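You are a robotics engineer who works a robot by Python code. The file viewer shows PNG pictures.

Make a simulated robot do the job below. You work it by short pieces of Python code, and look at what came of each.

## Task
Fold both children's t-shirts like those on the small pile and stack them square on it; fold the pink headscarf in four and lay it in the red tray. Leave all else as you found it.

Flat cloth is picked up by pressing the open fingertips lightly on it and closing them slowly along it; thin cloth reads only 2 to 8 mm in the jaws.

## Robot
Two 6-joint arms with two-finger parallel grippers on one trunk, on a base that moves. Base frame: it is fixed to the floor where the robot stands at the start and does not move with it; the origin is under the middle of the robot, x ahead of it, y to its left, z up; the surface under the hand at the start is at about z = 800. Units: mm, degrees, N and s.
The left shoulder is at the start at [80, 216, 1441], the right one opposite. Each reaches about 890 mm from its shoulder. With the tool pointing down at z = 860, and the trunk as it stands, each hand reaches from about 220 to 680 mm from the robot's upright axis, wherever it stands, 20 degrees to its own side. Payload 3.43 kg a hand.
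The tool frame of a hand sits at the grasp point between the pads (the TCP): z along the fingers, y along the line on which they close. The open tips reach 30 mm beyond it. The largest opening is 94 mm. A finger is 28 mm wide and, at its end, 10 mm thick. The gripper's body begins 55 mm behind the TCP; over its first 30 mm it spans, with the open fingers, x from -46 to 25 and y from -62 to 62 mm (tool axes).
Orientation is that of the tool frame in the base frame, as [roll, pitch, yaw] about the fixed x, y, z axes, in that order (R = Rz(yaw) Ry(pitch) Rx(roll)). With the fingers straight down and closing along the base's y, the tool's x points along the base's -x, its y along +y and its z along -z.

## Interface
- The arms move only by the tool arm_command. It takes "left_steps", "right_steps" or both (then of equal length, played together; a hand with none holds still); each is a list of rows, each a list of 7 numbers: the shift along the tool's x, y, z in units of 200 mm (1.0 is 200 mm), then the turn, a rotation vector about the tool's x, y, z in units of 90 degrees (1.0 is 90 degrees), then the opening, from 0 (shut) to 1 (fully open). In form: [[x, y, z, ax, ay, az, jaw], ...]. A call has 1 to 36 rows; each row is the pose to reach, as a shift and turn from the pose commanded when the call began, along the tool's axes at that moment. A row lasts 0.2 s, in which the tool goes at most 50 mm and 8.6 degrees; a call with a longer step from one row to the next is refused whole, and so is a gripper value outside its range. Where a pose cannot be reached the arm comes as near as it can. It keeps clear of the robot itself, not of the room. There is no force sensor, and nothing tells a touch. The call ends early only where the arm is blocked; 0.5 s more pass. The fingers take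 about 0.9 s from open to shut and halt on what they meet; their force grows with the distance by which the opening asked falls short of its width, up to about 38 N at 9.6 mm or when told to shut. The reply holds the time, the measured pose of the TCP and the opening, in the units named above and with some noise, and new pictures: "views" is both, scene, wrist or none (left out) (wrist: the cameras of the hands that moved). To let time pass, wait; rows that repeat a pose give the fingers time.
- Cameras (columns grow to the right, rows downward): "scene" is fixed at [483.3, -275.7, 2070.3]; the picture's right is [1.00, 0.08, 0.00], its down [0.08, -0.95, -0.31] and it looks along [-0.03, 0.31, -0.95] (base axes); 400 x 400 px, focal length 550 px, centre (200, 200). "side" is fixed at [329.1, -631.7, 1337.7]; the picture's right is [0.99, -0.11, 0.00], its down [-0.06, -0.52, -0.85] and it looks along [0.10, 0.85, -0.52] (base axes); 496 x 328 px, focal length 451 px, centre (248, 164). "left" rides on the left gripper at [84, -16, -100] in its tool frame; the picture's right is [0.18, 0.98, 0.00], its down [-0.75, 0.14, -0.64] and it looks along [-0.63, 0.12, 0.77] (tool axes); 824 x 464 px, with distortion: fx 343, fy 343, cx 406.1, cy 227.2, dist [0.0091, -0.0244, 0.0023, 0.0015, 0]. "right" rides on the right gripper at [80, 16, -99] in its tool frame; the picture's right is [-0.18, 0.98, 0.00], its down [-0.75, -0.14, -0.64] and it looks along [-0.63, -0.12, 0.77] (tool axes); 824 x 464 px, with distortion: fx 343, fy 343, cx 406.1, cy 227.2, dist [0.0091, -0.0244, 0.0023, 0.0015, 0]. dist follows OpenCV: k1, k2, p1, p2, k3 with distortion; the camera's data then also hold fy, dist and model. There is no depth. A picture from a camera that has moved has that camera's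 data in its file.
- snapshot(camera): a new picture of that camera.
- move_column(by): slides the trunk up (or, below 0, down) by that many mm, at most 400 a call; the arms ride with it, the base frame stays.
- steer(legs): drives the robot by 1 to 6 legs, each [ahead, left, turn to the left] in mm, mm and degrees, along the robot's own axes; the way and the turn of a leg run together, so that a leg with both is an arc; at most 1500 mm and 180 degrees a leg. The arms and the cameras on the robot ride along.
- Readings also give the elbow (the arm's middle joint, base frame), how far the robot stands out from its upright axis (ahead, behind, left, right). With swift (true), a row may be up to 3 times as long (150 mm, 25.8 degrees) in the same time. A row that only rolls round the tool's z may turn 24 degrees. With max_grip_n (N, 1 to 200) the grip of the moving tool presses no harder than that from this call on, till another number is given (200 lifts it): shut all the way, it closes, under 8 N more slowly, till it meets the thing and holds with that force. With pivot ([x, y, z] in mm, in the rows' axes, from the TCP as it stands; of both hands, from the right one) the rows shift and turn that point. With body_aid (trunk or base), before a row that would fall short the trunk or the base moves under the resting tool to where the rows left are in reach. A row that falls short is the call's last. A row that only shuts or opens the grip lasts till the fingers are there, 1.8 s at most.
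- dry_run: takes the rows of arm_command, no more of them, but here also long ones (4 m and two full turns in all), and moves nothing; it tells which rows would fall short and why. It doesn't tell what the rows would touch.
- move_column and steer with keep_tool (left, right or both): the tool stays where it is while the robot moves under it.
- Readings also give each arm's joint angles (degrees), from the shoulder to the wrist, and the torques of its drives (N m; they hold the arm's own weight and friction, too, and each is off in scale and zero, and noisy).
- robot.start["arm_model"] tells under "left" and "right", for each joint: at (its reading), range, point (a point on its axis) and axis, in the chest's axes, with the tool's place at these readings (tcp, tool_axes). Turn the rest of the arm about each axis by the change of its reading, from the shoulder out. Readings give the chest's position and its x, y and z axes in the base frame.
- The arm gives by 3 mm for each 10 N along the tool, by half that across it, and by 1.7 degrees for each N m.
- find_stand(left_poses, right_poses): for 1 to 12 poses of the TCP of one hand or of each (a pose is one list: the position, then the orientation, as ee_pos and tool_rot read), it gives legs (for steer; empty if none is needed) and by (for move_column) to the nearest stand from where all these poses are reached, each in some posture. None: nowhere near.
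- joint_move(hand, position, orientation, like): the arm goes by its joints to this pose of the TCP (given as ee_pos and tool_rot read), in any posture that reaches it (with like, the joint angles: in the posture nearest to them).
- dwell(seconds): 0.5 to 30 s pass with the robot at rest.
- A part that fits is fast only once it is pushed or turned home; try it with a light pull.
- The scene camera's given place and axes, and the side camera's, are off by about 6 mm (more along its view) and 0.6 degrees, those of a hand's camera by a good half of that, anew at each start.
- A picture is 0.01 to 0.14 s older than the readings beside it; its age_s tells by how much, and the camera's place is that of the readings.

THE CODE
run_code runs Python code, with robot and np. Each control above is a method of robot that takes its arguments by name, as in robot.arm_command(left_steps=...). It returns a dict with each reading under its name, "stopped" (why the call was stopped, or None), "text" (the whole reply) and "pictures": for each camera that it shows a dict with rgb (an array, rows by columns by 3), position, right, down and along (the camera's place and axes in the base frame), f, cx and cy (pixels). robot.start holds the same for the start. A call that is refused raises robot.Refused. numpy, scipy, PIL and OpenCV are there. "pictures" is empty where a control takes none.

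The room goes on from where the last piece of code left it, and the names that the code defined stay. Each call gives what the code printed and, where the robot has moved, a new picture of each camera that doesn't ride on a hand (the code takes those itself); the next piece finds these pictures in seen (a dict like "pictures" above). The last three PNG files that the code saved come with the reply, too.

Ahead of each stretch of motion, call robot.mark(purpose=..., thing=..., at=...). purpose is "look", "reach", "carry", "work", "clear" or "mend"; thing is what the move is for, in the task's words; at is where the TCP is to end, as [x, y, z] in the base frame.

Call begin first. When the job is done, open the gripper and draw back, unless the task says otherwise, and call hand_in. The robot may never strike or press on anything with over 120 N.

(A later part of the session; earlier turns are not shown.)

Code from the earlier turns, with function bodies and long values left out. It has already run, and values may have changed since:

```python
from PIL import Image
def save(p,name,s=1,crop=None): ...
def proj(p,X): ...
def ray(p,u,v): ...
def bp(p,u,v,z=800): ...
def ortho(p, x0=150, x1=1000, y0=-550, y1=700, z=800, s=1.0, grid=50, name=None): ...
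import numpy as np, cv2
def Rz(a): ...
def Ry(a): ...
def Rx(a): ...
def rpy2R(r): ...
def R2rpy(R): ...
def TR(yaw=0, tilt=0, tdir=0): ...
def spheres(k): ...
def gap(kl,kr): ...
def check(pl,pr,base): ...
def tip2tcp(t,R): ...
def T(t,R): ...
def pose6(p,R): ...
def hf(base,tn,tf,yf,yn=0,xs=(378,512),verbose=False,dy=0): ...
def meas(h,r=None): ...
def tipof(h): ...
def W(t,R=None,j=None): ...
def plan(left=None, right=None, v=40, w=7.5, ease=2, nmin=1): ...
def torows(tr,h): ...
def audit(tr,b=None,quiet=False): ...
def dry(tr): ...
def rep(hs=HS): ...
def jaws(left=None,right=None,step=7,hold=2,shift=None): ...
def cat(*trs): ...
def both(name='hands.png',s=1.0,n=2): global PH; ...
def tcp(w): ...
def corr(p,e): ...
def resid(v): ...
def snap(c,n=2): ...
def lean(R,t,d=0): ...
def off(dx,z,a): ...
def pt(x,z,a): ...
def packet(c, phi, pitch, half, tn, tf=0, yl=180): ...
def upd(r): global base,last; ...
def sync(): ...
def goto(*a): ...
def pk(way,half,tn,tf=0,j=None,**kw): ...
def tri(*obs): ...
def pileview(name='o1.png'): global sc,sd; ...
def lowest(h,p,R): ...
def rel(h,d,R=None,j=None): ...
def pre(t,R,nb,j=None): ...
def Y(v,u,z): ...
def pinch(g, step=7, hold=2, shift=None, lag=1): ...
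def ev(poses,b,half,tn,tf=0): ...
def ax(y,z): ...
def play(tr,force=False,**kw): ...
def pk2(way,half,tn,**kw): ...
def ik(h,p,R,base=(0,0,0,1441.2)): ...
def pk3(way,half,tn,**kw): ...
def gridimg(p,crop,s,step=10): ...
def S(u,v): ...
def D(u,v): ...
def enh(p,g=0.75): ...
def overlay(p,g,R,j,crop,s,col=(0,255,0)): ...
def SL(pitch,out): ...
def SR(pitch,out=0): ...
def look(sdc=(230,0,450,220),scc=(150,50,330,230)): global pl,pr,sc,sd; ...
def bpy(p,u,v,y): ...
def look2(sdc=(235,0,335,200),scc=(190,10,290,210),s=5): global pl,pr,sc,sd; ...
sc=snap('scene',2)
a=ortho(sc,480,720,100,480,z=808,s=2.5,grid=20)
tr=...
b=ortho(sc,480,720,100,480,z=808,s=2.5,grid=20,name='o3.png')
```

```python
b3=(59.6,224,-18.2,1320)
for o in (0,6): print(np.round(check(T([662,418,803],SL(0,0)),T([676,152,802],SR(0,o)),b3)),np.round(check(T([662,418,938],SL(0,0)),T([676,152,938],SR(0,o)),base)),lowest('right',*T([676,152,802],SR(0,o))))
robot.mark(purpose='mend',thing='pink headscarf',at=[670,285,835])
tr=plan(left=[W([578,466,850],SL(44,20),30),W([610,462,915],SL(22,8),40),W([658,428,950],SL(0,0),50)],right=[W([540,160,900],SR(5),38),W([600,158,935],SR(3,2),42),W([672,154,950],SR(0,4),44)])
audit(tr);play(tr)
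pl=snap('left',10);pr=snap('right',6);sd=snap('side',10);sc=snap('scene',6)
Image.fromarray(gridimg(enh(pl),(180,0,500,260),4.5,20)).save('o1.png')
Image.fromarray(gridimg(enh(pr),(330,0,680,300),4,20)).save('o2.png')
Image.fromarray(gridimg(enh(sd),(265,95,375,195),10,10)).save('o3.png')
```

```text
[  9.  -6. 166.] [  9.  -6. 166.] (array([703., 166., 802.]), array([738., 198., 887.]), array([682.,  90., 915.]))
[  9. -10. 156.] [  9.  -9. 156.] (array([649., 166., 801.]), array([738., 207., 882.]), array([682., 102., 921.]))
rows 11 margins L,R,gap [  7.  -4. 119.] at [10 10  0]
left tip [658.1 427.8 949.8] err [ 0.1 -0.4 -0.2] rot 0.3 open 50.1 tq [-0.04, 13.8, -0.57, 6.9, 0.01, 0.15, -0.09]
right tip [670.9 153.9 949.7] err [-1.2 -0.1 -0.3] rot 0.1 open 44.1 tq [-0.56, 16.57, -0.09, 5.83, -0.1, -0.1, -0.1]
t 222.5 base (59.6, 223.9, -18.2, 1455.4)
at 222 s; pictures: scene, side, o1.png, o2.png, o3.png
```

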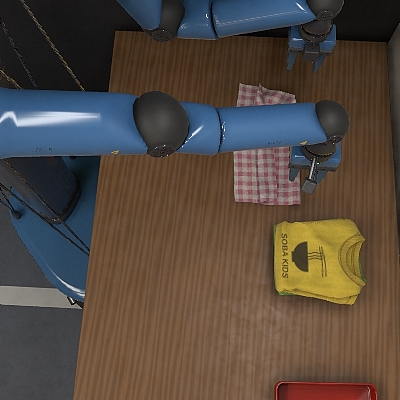

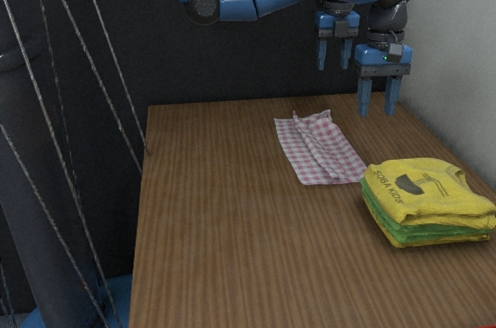

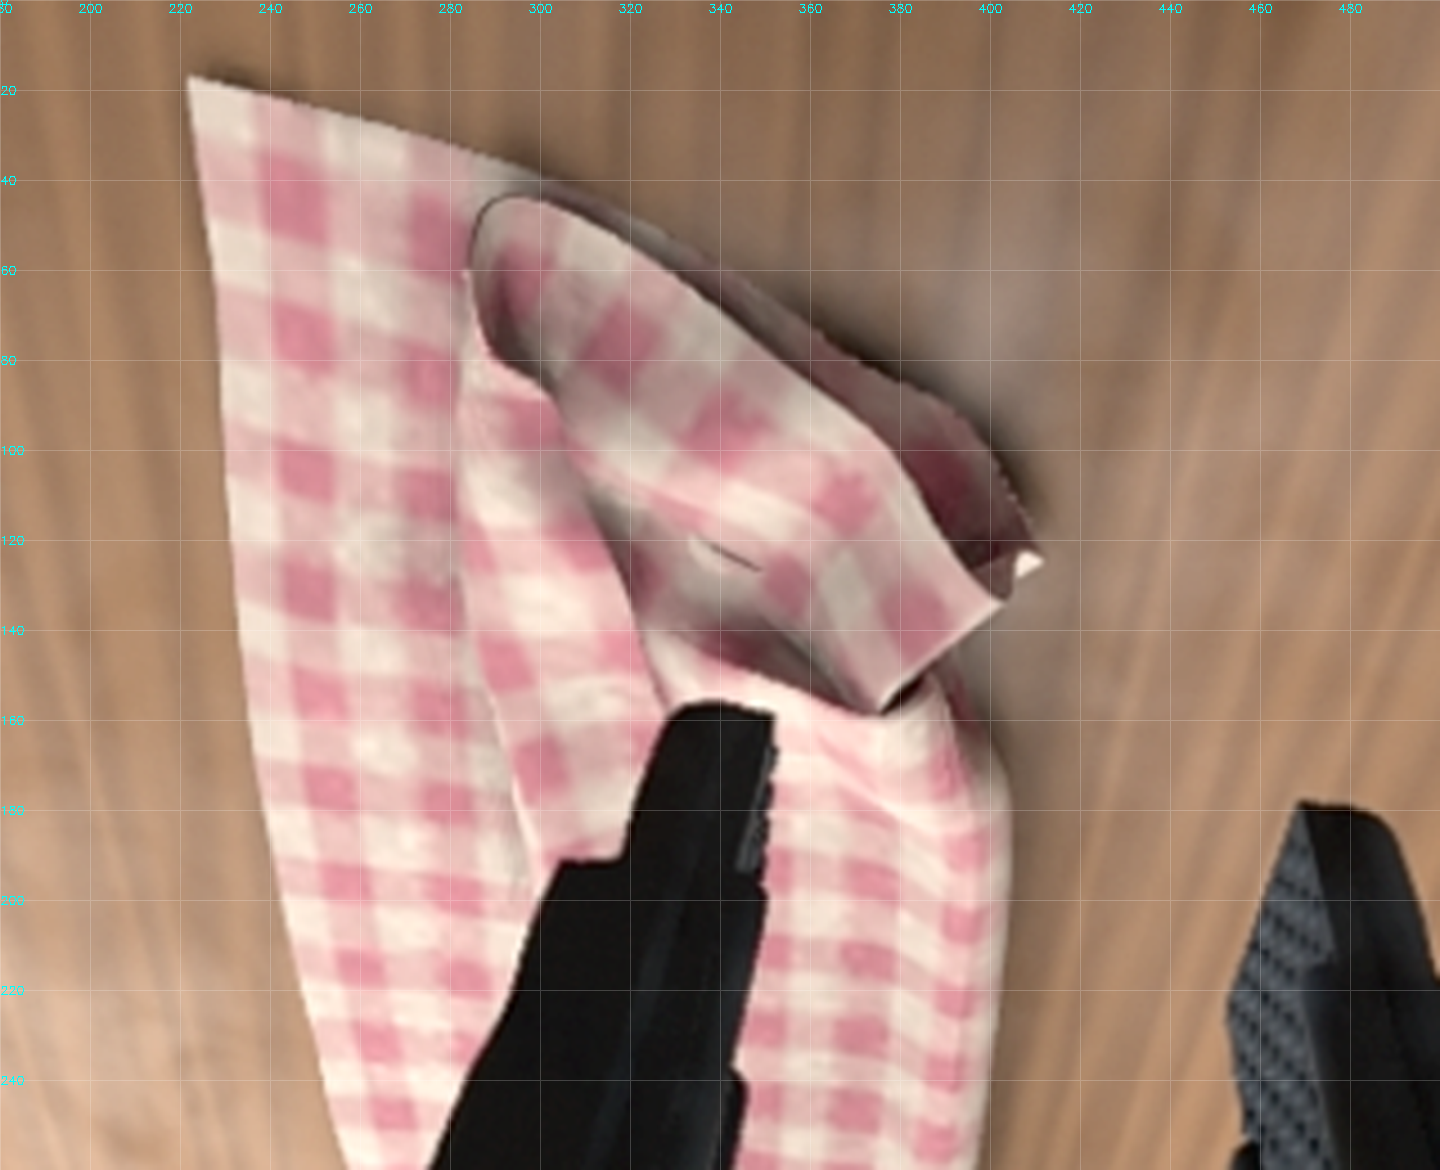

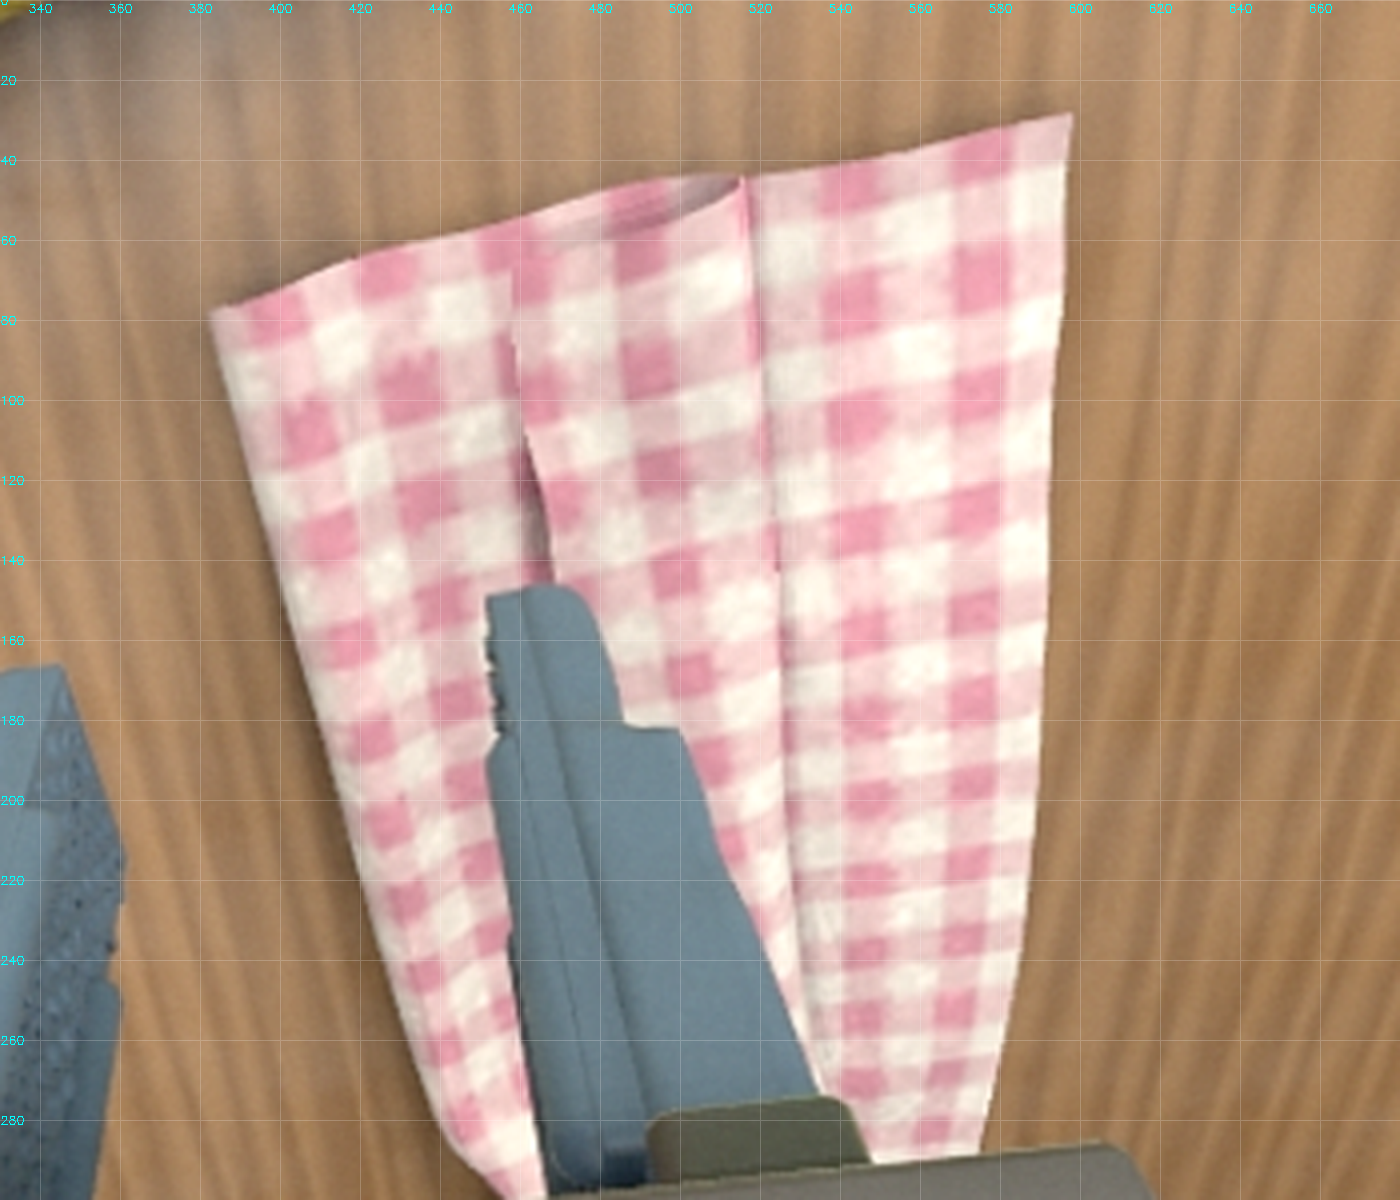

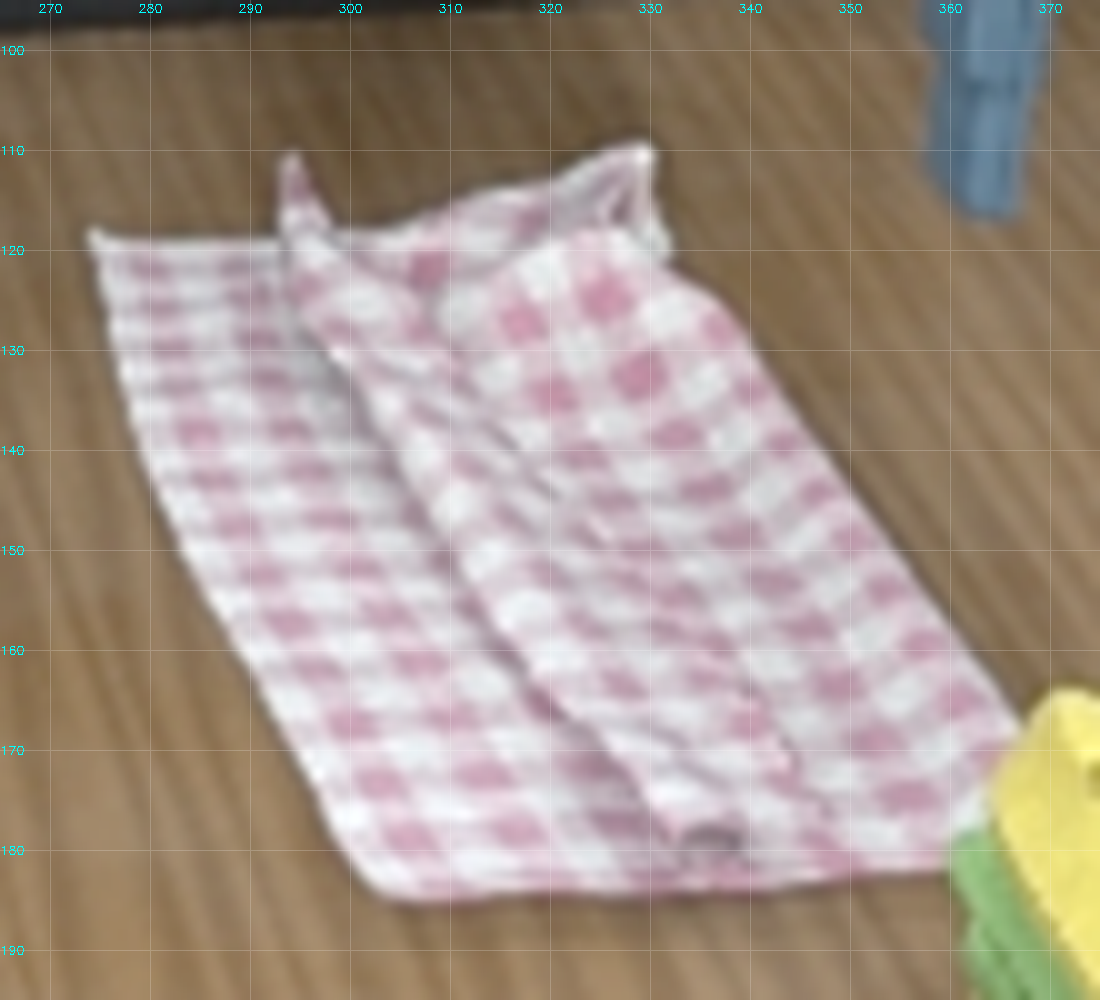

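```python
for n,o in {'low':[(pl,412,124),(sd,332,120),(sc,295.5,102)],'top':[(pl,403,134),(sd,330,110),(sc,296,96.5)],'kink':[(pl,375,158),(sd,325,118)],'Btip':[(pl,284,60),(sd,294,110)],'D':[(pl,222,17),(sd,274,118)],'bend':[(pl,404,175),(sd,337,124.5)]}.items(): print(n,tri(*o))
print('lower hem',[np.round(bp(pl,u,v,803)[:2]) for u,v in((222,17),(300,39),(345,64),(390,90),(405,110),(412,124))])
print('right end',bp(pr,383,78,808),bp(pr,400,150,808),bp(pr,598,28,802))
for hd in (-18.2,-12):
  for zc in (1320,1290,1260,1230):
    print(hd,zc,np.round(check(T([652,405,803],TR(-120,0,0)),T([673,152,802],SR(0,0)),(59.6,224,hd,zc))),np.round(check(T([652,405,803],TR(-120,0,0)),T([673,152,802],SR(2,-4)),(59.6,224,hd,zc))))
Image.fromarray(gridimg(enh(sc),(230,75,310,135),14,5)).save('o1.png')
```

```text
low (array([666.6, 405.2, 813. ]), [1.6, 0.3, 0.2])
top (array([660.6, 407. , 840.3]), [0.6, 0.9, 1.0])
kink (array([640.6, 380. , 832.2]), [2.4, 0.8])
Btip (array([571.5, 440.5, 830.3]), [1.7, 0.4])
D (array([521.1, 453.7, 803. ]), [2.6, 0.6])
bend (array([667.8, 362.2, 821.1]), [1.8, 0.6])
lower hem [array([523., 453.]), array([577., 449.]), array([610., 438.]), array([646., 425.]), array([661., 411.]), array([669., 401.])]
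right end [687.55951619 138.20549228 808.        ] [685.86231438 197.24864733 808.        ] [531.07376801 133.06659347 802.        ]
-18.2 1320 [  8.  -5. 145.] [  8.   0. 153.]
-18.2 1290 [  3.   1. 145.] [  3.   6. 153.]
-18.2 1260 [ -2.   6. 145.] [ -2.  12. 153.]
-18.2 1230 [ -7.  11. 145.] [ -7.  17. 153.]
-12 1320 [ 10.   6. 145.] [ 10.  11. 153.]
-12 1290 [  5.  12. 145.] [  5.  18. 153.]
-12 1260 [ -0.  17. 145.] [ -0.  17. 153.]
-12 1230 [ -5.  12. 145.] [ -5.  13. 153.]
at 222 s; pictures: o1.png
```

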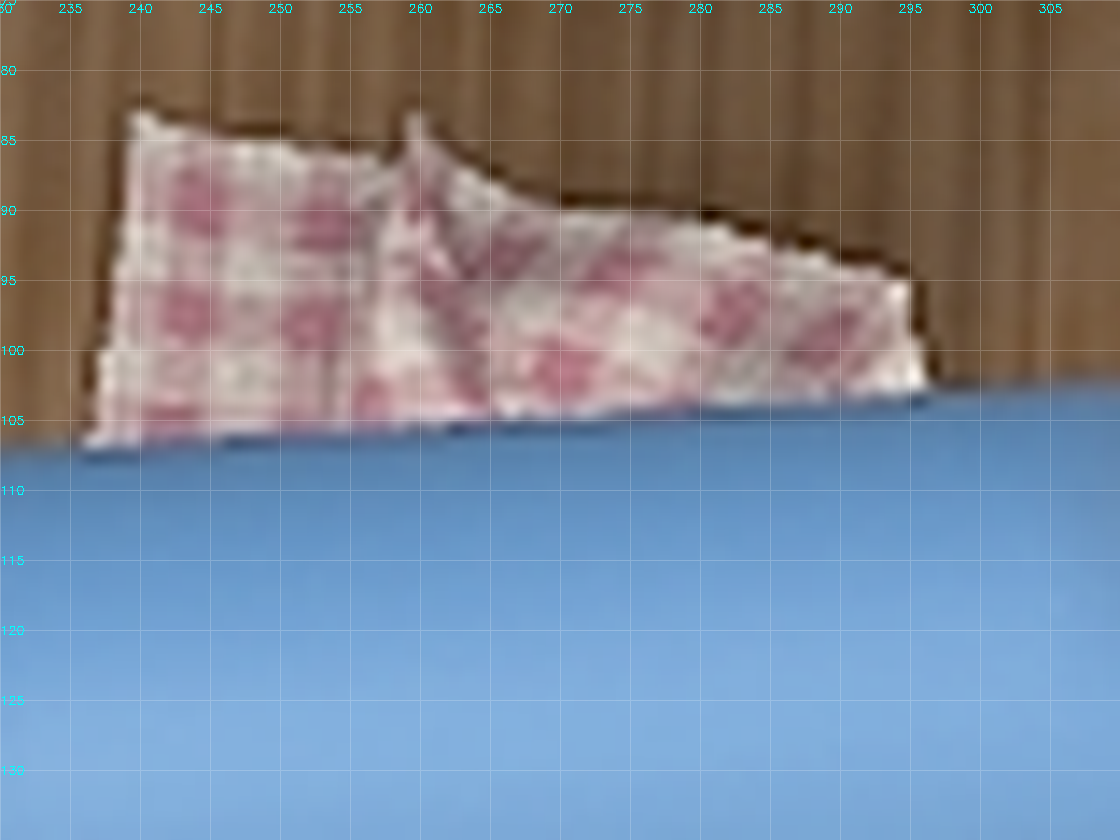

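```python
u_=np.array([np.cos(np.radians(-28)),np.sin(np.radians(-28)),0]);RLf=TR(-118,0,0);RRf=SR(2.5,-6)
gL=np.array([662,409.5,801.6]);gR=np.array([676,152,803.8])
b4=(59.6,223.9,-18.2,1330)
print(np.round(check(T(gL,RLf),T(gR,RRf),b4)),np.round(check(T(gL+24*u_+[0,0,48],RLf),T(gR+[0,0,35],RRf),b4)),lowest('right',*T(gR,RRf)))
robot.mark(purpose='reach',thing='pink headscarf',at=[669,280,833])
tr=plan(left=[W(gL+25*u_+[0,0,173],RLf,46)],right=[W(gR+[0,0,158],RRf,44)])
audit(tr);play(tr)
r=robot.move_column(by=-125);upd(r);sync();print(base,tipof('left'),tipof('right'))
tr=plan(left=[W(gL+23*u_+[0,0,40],RLf),W(gL+13*u_+[0,0,28],RLf),W(gL+5*u_+[0,0,16],RLf),W(gL+[0,0,1],RLf)],right=[W(gR+[0,0,26],RRf),W(gR+[0,0,17],RRf),W(gR+[0,0,9],RRf),W(gR,RRf)],v=10)
audit(tr);play(tr)
pl=snap('left',6);pr=snap('right',6)
im=np.vstack([enh(pl,0.6)['rgb'][40:330,200:620],enh(pr)['rgb'][40:330,200:620]]);save(im,'o2.png',2.6)
```

```text
[ 11.  -1. 162.] [  4.   6. 154.] (array([644., 138., 801.]), array([610., 118., 883.]), array([634.,  32., 903.]))
rows 6 margins L,R,gap [  5.  -3. 154.] at [5 0 5]
left tip [685.3 397.5 974.2] err [ 1.3 -0.3 -0.4] rot 0.2 open 46.2 tq [0.06, 15.41, -0.68, 6.67, 0.02, 0.06, -0.03]
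right tip [676.4 151.7 960.5] err [ 0.4 -0.4 -1.3] rot 0.2 open 44.1 tq [-0.59, 16.51, -0.05, 5.64, -0.04, 0.08, -0.05]
t 224.2 base (59.8, 223.9, -18.2, 1455.4)
(59.5, 223.9, -18.2, 1330.2) [685.  397.5 849.8] [676.80141307 151.7358539  836.69274007]
rows 8 margins L,R,gap [  5.  -1. 154.] at [0 7 0]
left tip [661.4 409.5 802.7] err [-0.4 -0.   0.1] rot 0.3 open 46.2 tq [-0.15, 13.84, -0.52, 5.77, -0.01, 0.19, -0.07]
right tip [675.3 152.4 804.4] err [-0.7  0.3  0.6] rot 0.2 open 44.1 tq [-0.35, 15.54, 0.27, 4.95, -0.03, 0.26, -0.12]
t 228.3 base (58.9, 223.9, -18.2, 1330.3)
at 228 s; pictures: scene, side, o2.png
```

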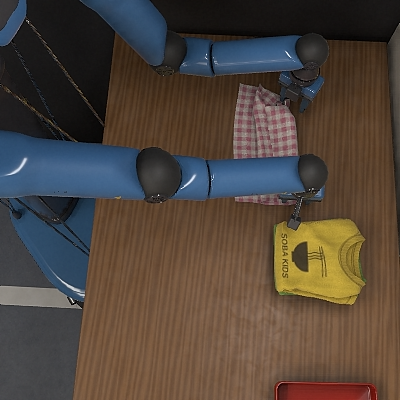

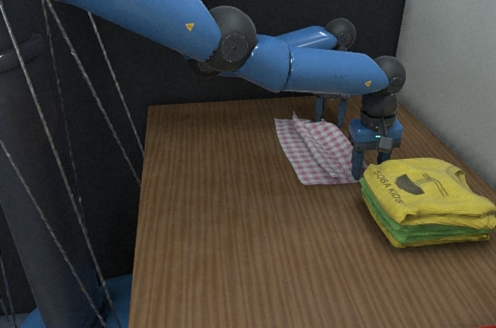

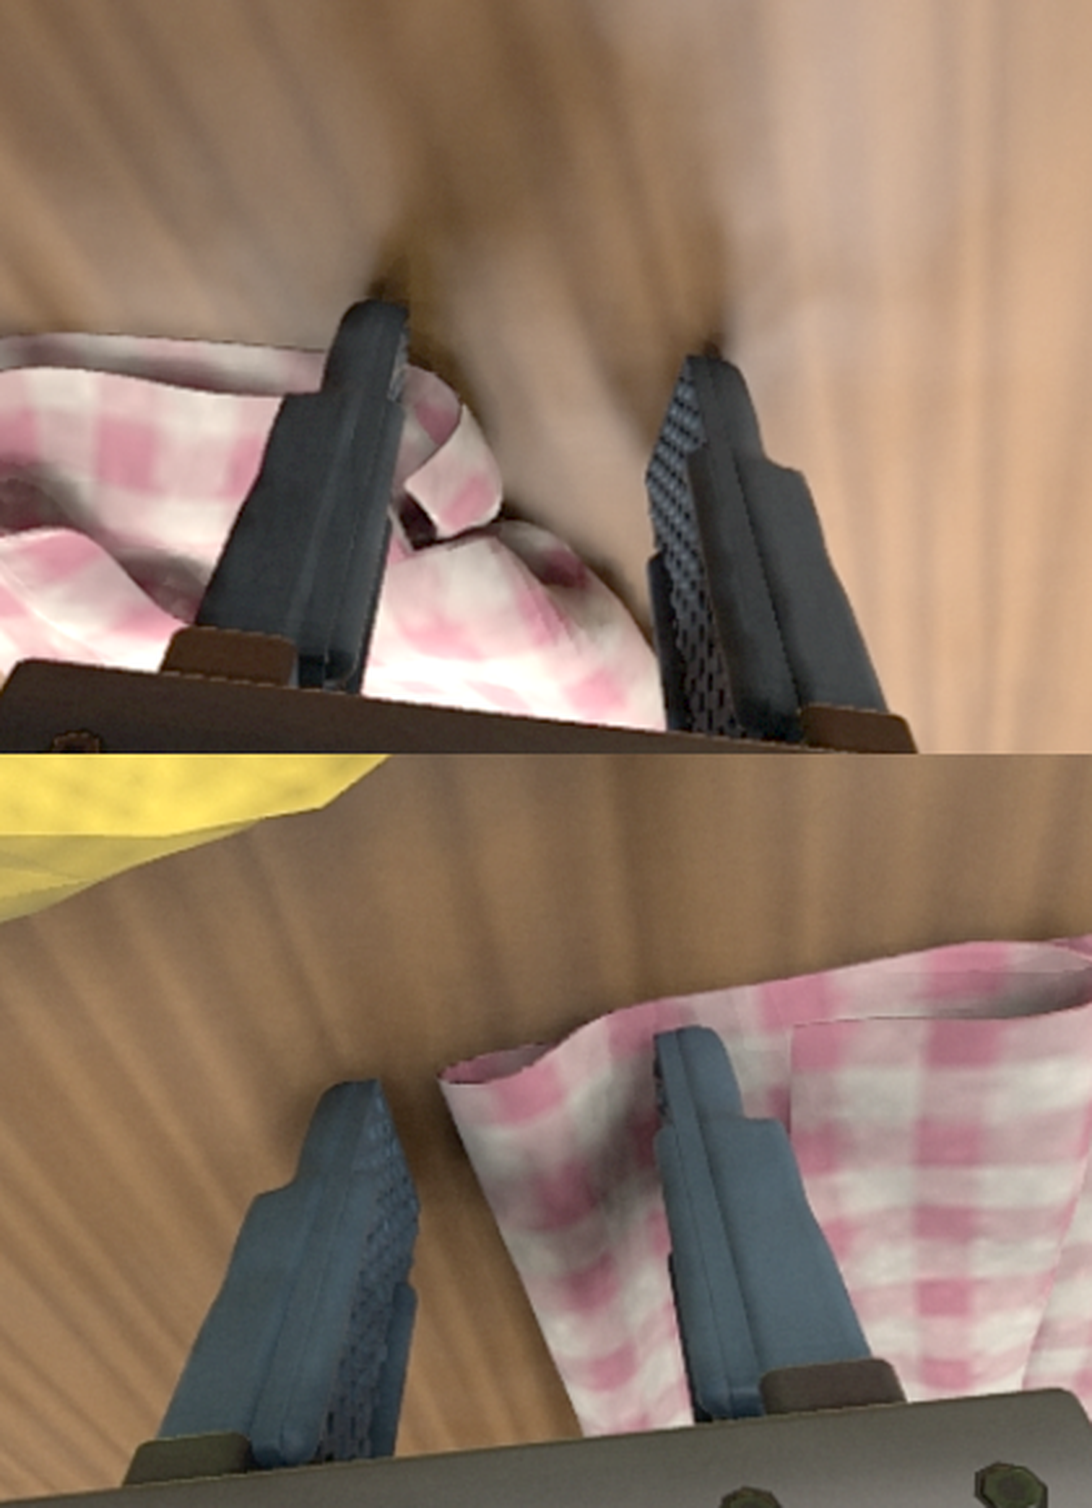

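```python
pl=snap('left',16);sd=snap('side',10)
Image.fromarray(gridimg(enh(pl,0.7),(20,80,470,300),4,20)).save('o1.png')
Image.fromarray(gridimg(enh(pl,0.7),(300,150,440,270),9,10)).save('o2.png')
b=ortho(enh(pl),500,720,330,480,z=803,s=6,grid=20,name='o3.png')
```

```text
at 228 s; pictures: o1.png, o2.png, o3.png
```

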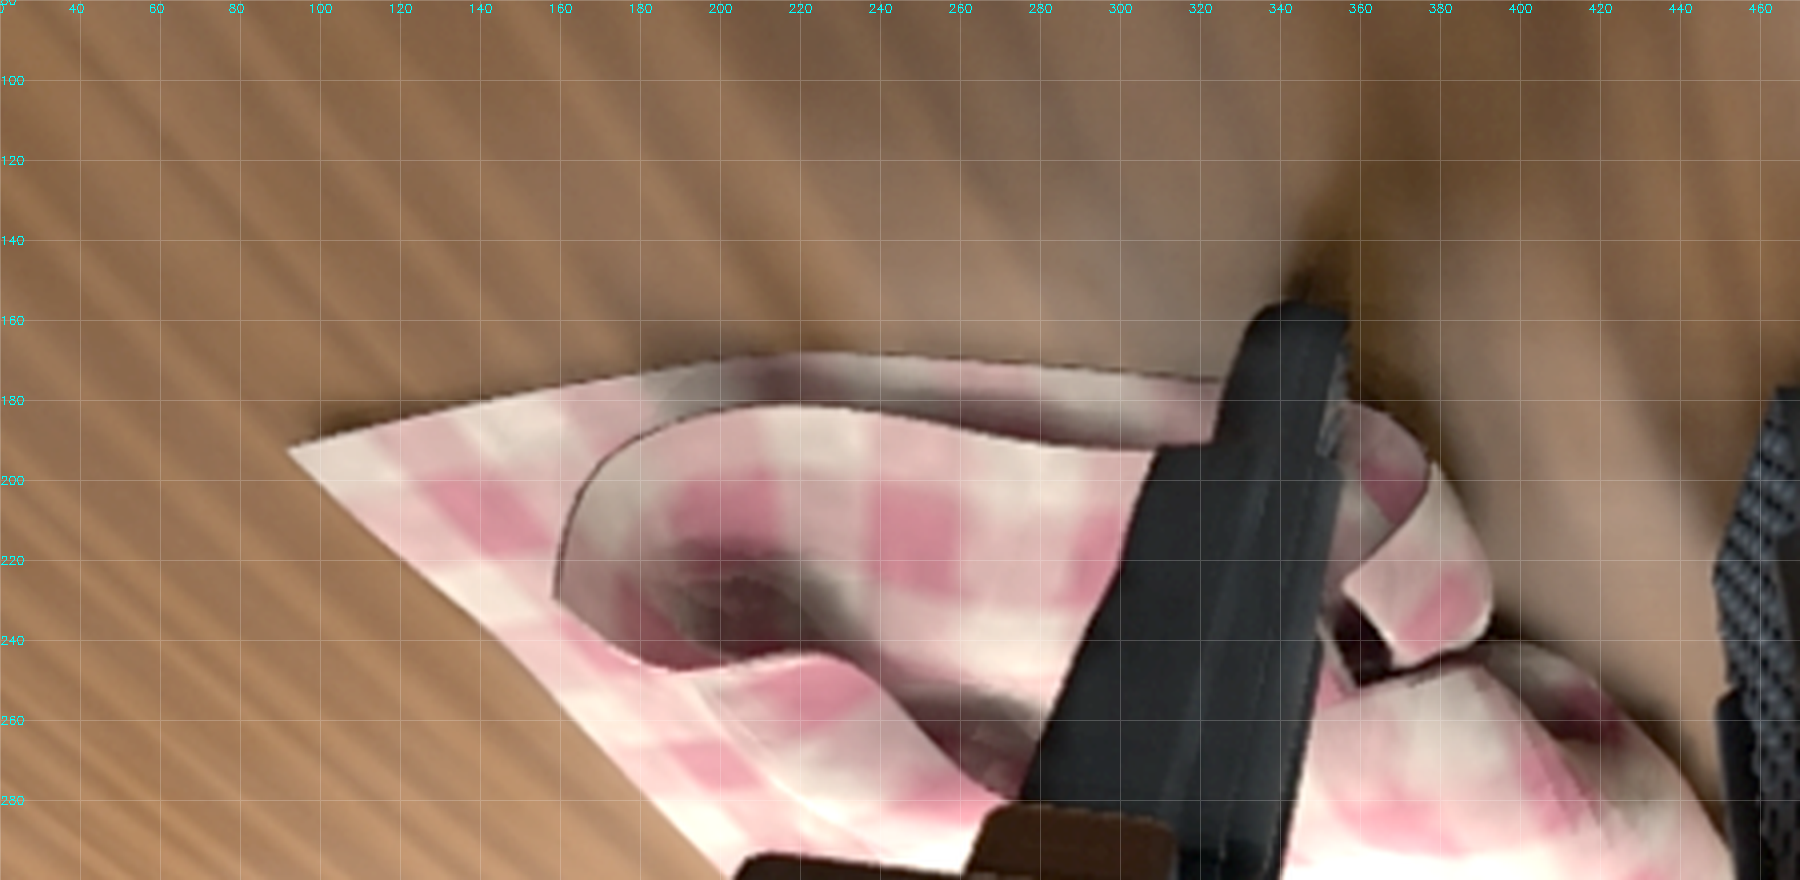

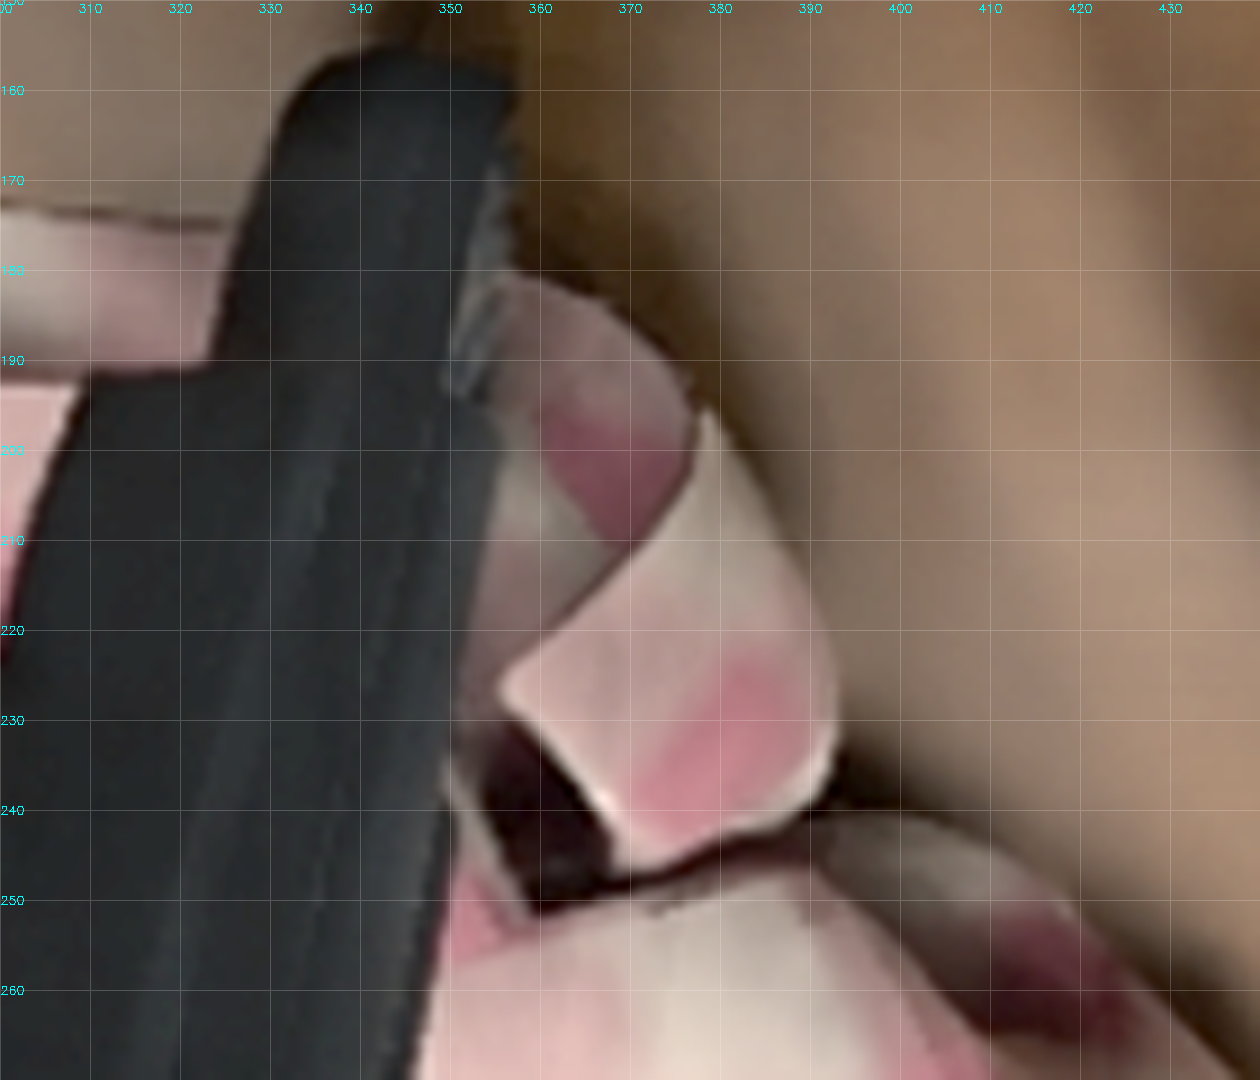

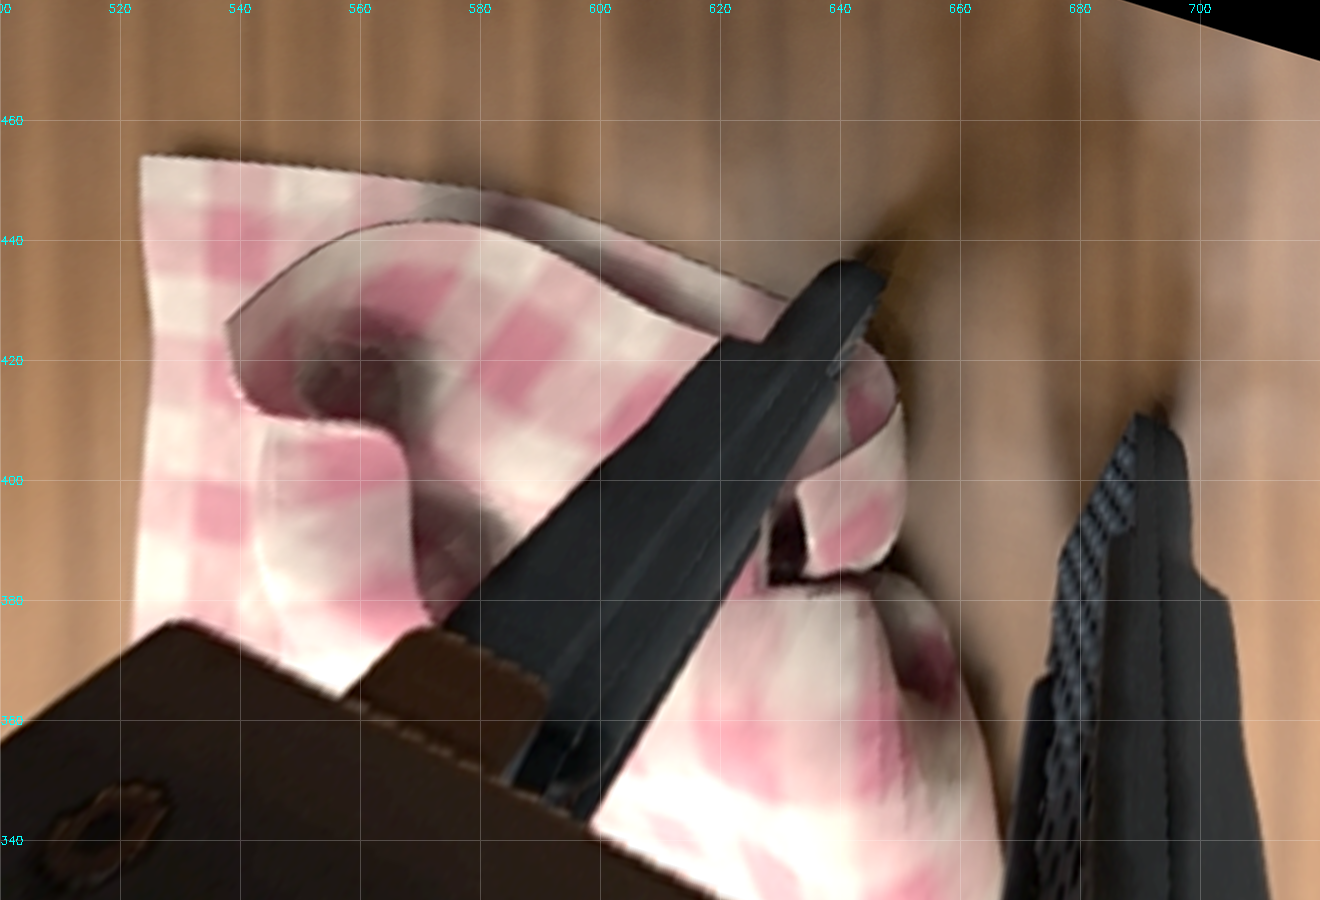

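```python
robot.mark(purpose='reach',thing='pink headscarf',at=[663,283,833])
tr=pinch(['left','right'],step=7,hold=2,shift={'left':-14*u_+np.array([-0.9,-1.8,0]),'right':[-2,0,-0.3]})
play(tr)
robot.mark(purpose='work',thing='pink headscarf',at=[620,298,1020])
tr=plan(left=[W([640,428,850],lean(TR(-106,0,0),10,0)),W([612,446,930],SL(24,0)),W([595,452,995],SL(38,0))],right=[W([662,152,850],SR(12,-3)),W([622,152,930],SR(24)),W([595,152,995],SR(38))],v=28)
audit(tr);print(dry(tr)['text'])
```

```text
left tip [649.4 413.9 803.9] err [ 0.7 -0.4  1.3] rot 0.1 open 7.8 tq [0.04, 10.91, -0.52, 4.95, -0.17, -0.12, -0.07]
right tip [672.9 151.8 803.6] err [-1.  -0.2  0.1] rot 0.3 open 2.1 tq [-0.09, 16.26, 0.02, 5.59, -0.03, 0.12, -0.08]
t 235.4 base (59.2, 223.7, -18.2, 1330.2)
rows 10 margins L,R,gap [  5.   4. 169.] at [9 0 0]
every row is in reach
every row is in reach
at 235 s; pictures: scene, side
```

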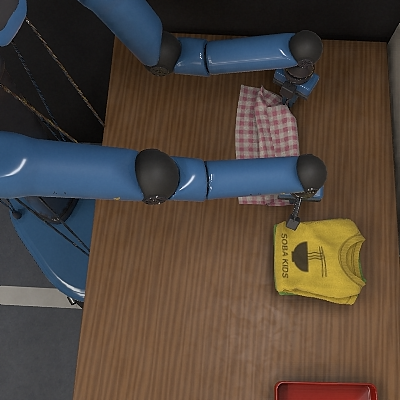

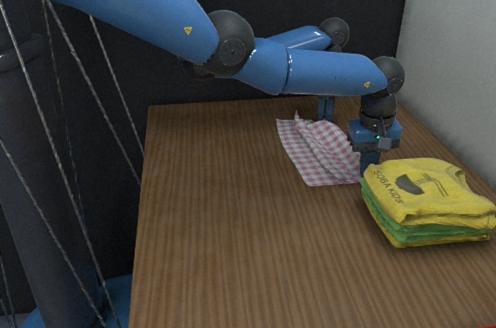

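```python
pl=snap('left',6);pr=snap('right',6)
im=np.vstack([enh(pl,0.6)['rgb'][60:300,260:560],enh(pr)['rgb'][60:300,260:560]]);save(im,'o2.png',3.4)
```

```text
at 235 s; pictures: o2.png
```

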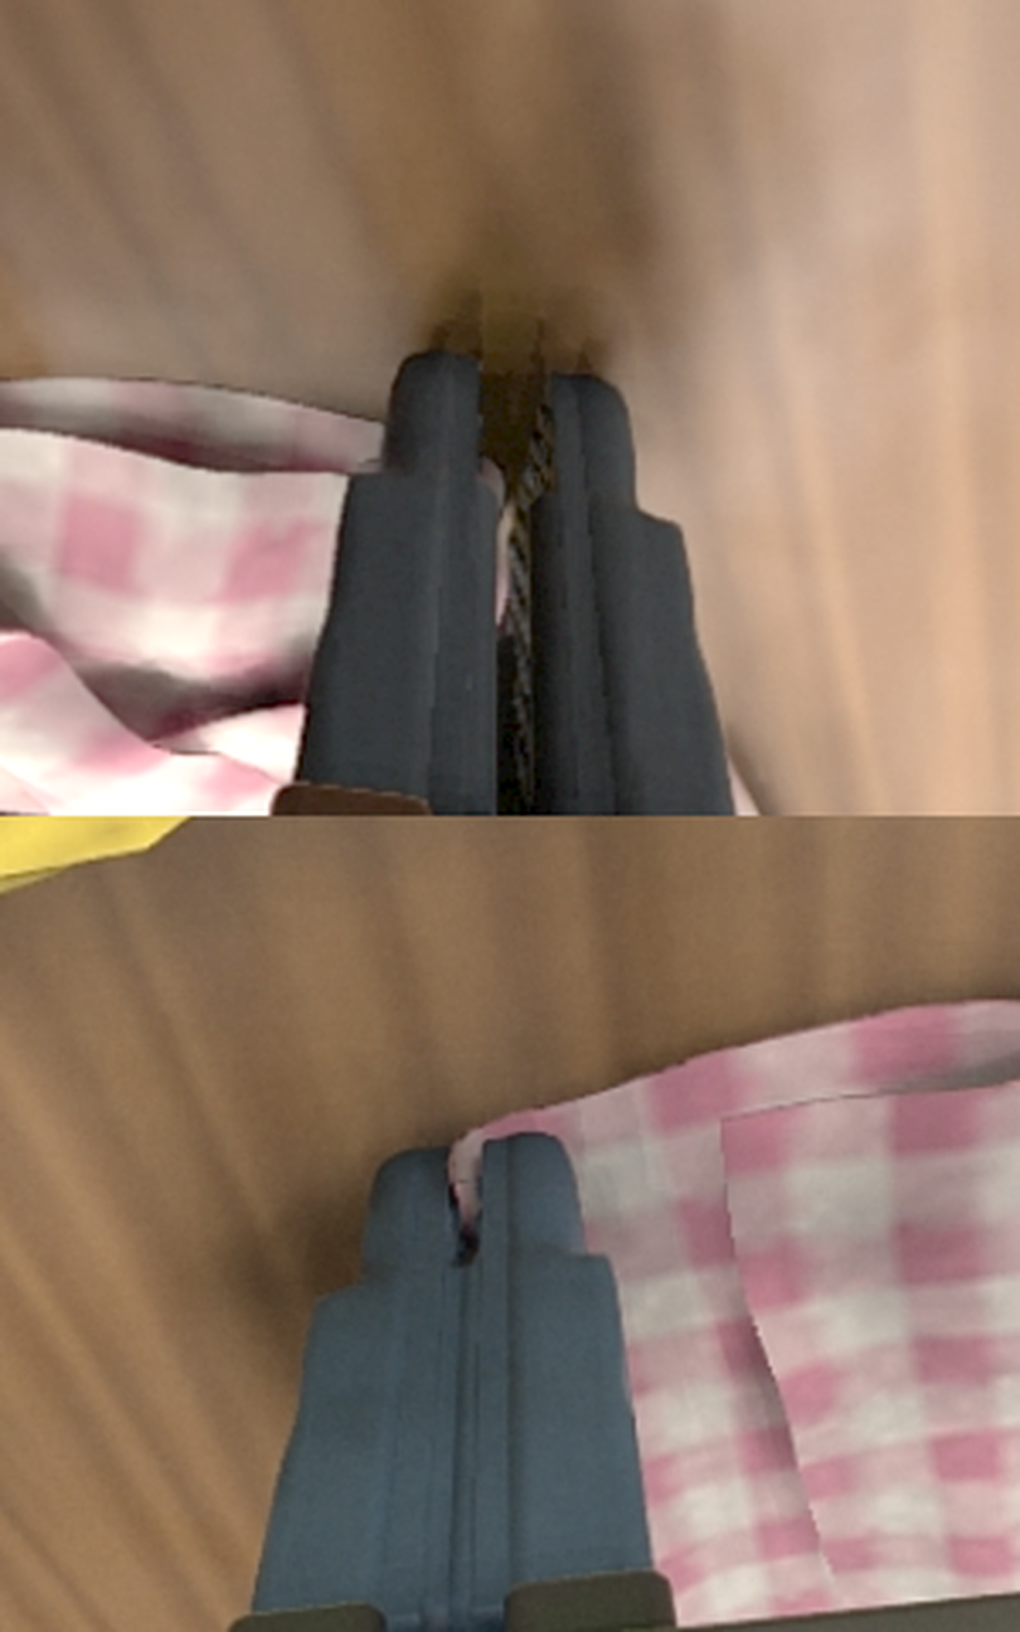

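```python
play(tr)
look2((240,20,400,200),(190,30,350,210),5)
```

```text
left tip [594.5 452.1 995. ] err [-0.5  0.  -0. ] rot 0.2 open 1.8 tq [-0.57, 6.67, -0.59, 6.04, 0.0, 0.87, -0.05]
right tip [594.2 152.  994.9] err [-0.7  0.1 -0. ] rot 0.3 open 2.1 tq [-0.86, 10.59, 0.16, 5.65, -0.28, 0.89, -0.08]
t 237.9 base (59.6, 223.9, -18.2, 1330.2)
at 238 s; pictures: scene, side, o1.png, o2.png
```

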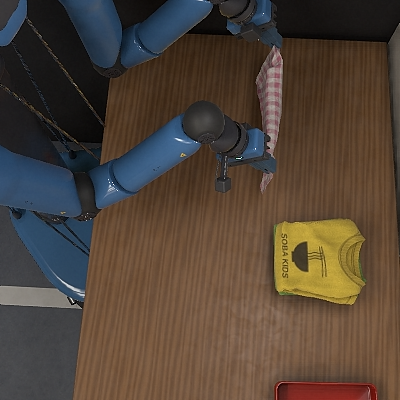

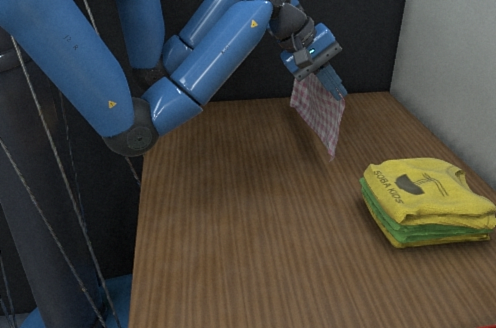

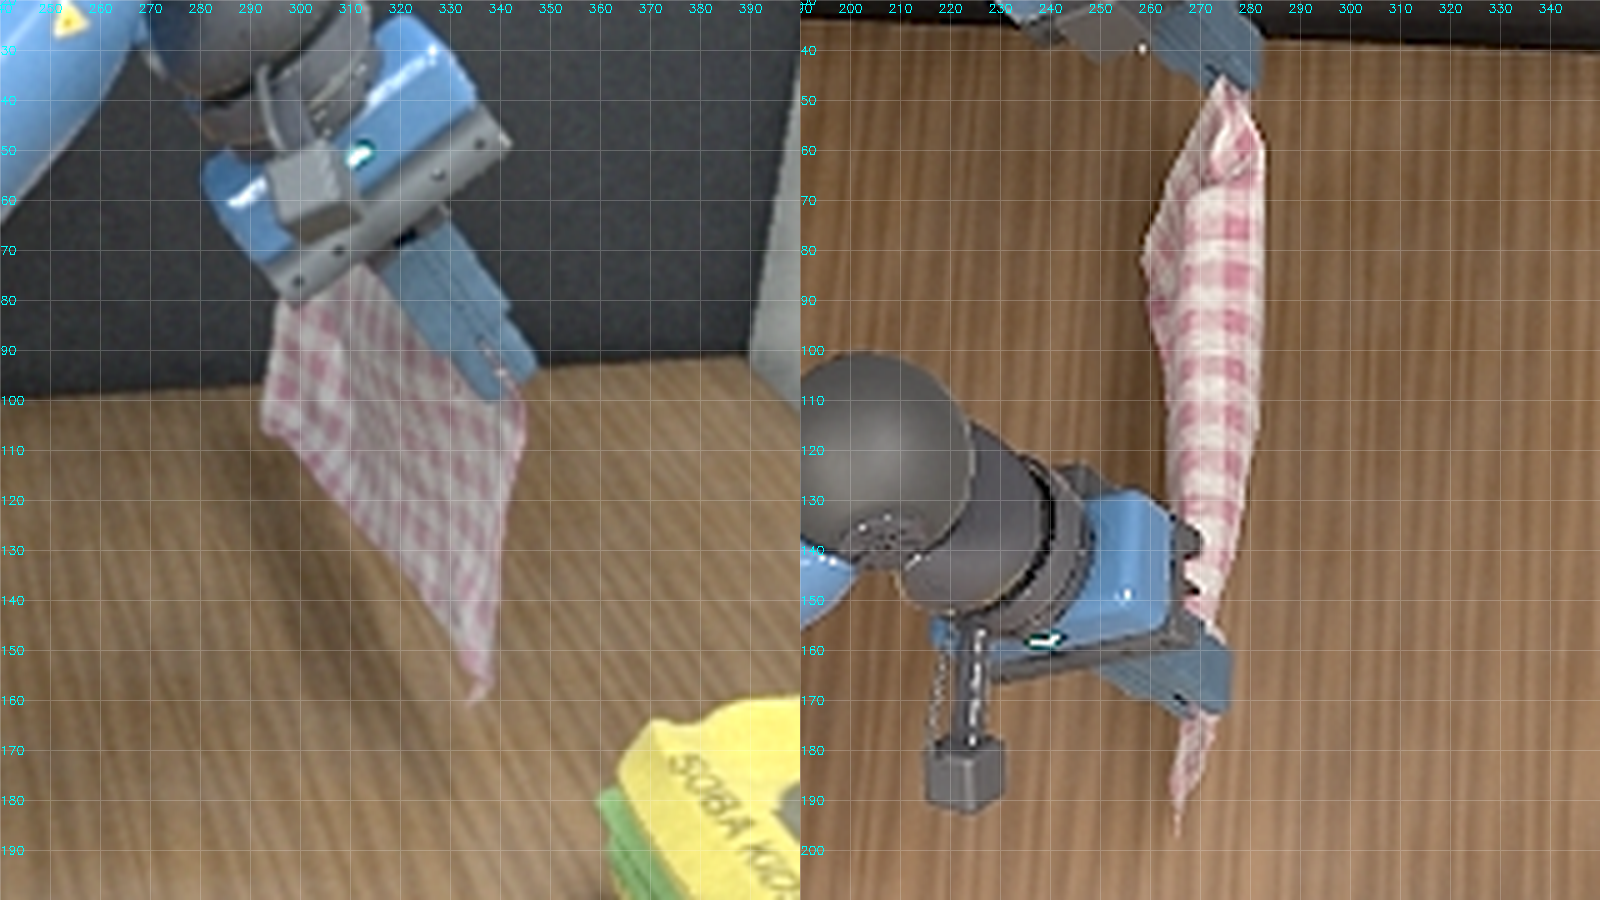

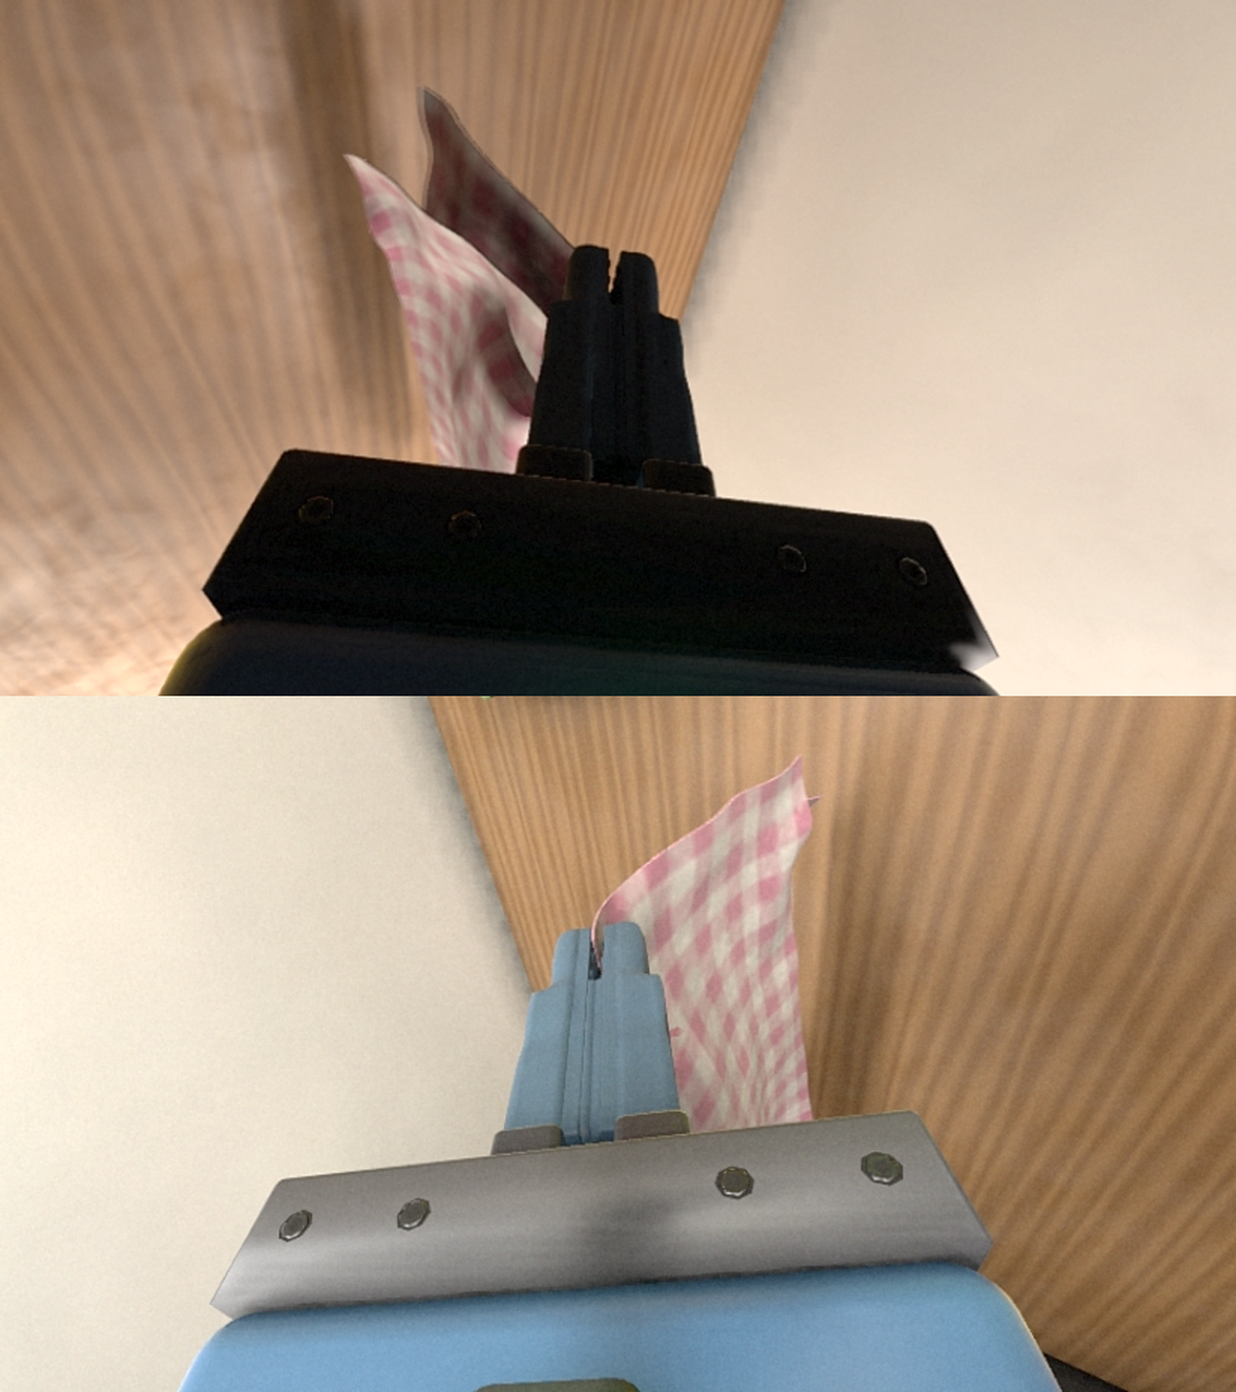

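```python
sd=snap('side',3);sc=snap('scene',3);pl=snap('left',3);pr=snap('right',3)
a=gridimg(enh(sd),(280,65,360,170),9,10);b=gridimg(enh(sc),(245,25,305,130),9,10)
Image.fromarray(np.hstack([a,b])).save('o1.png')
Image.fromarray(np.hstack([gridimg(enh(pl,0.5),(210,40,450,290),3.6,20),gridimg(enh(pr),(370,20,610,270),3.6,20)])).save('o2.png')
print(last['left_elbow'],last['right_elbow'],last['stands out'])
```

```text
[217.0, 407.0, 966.0] [207.0, 52.0, 999.0] [540.0, 350.0, 450.0, 320.0]
at 239 s; pictures: o1.png, o2.png
```

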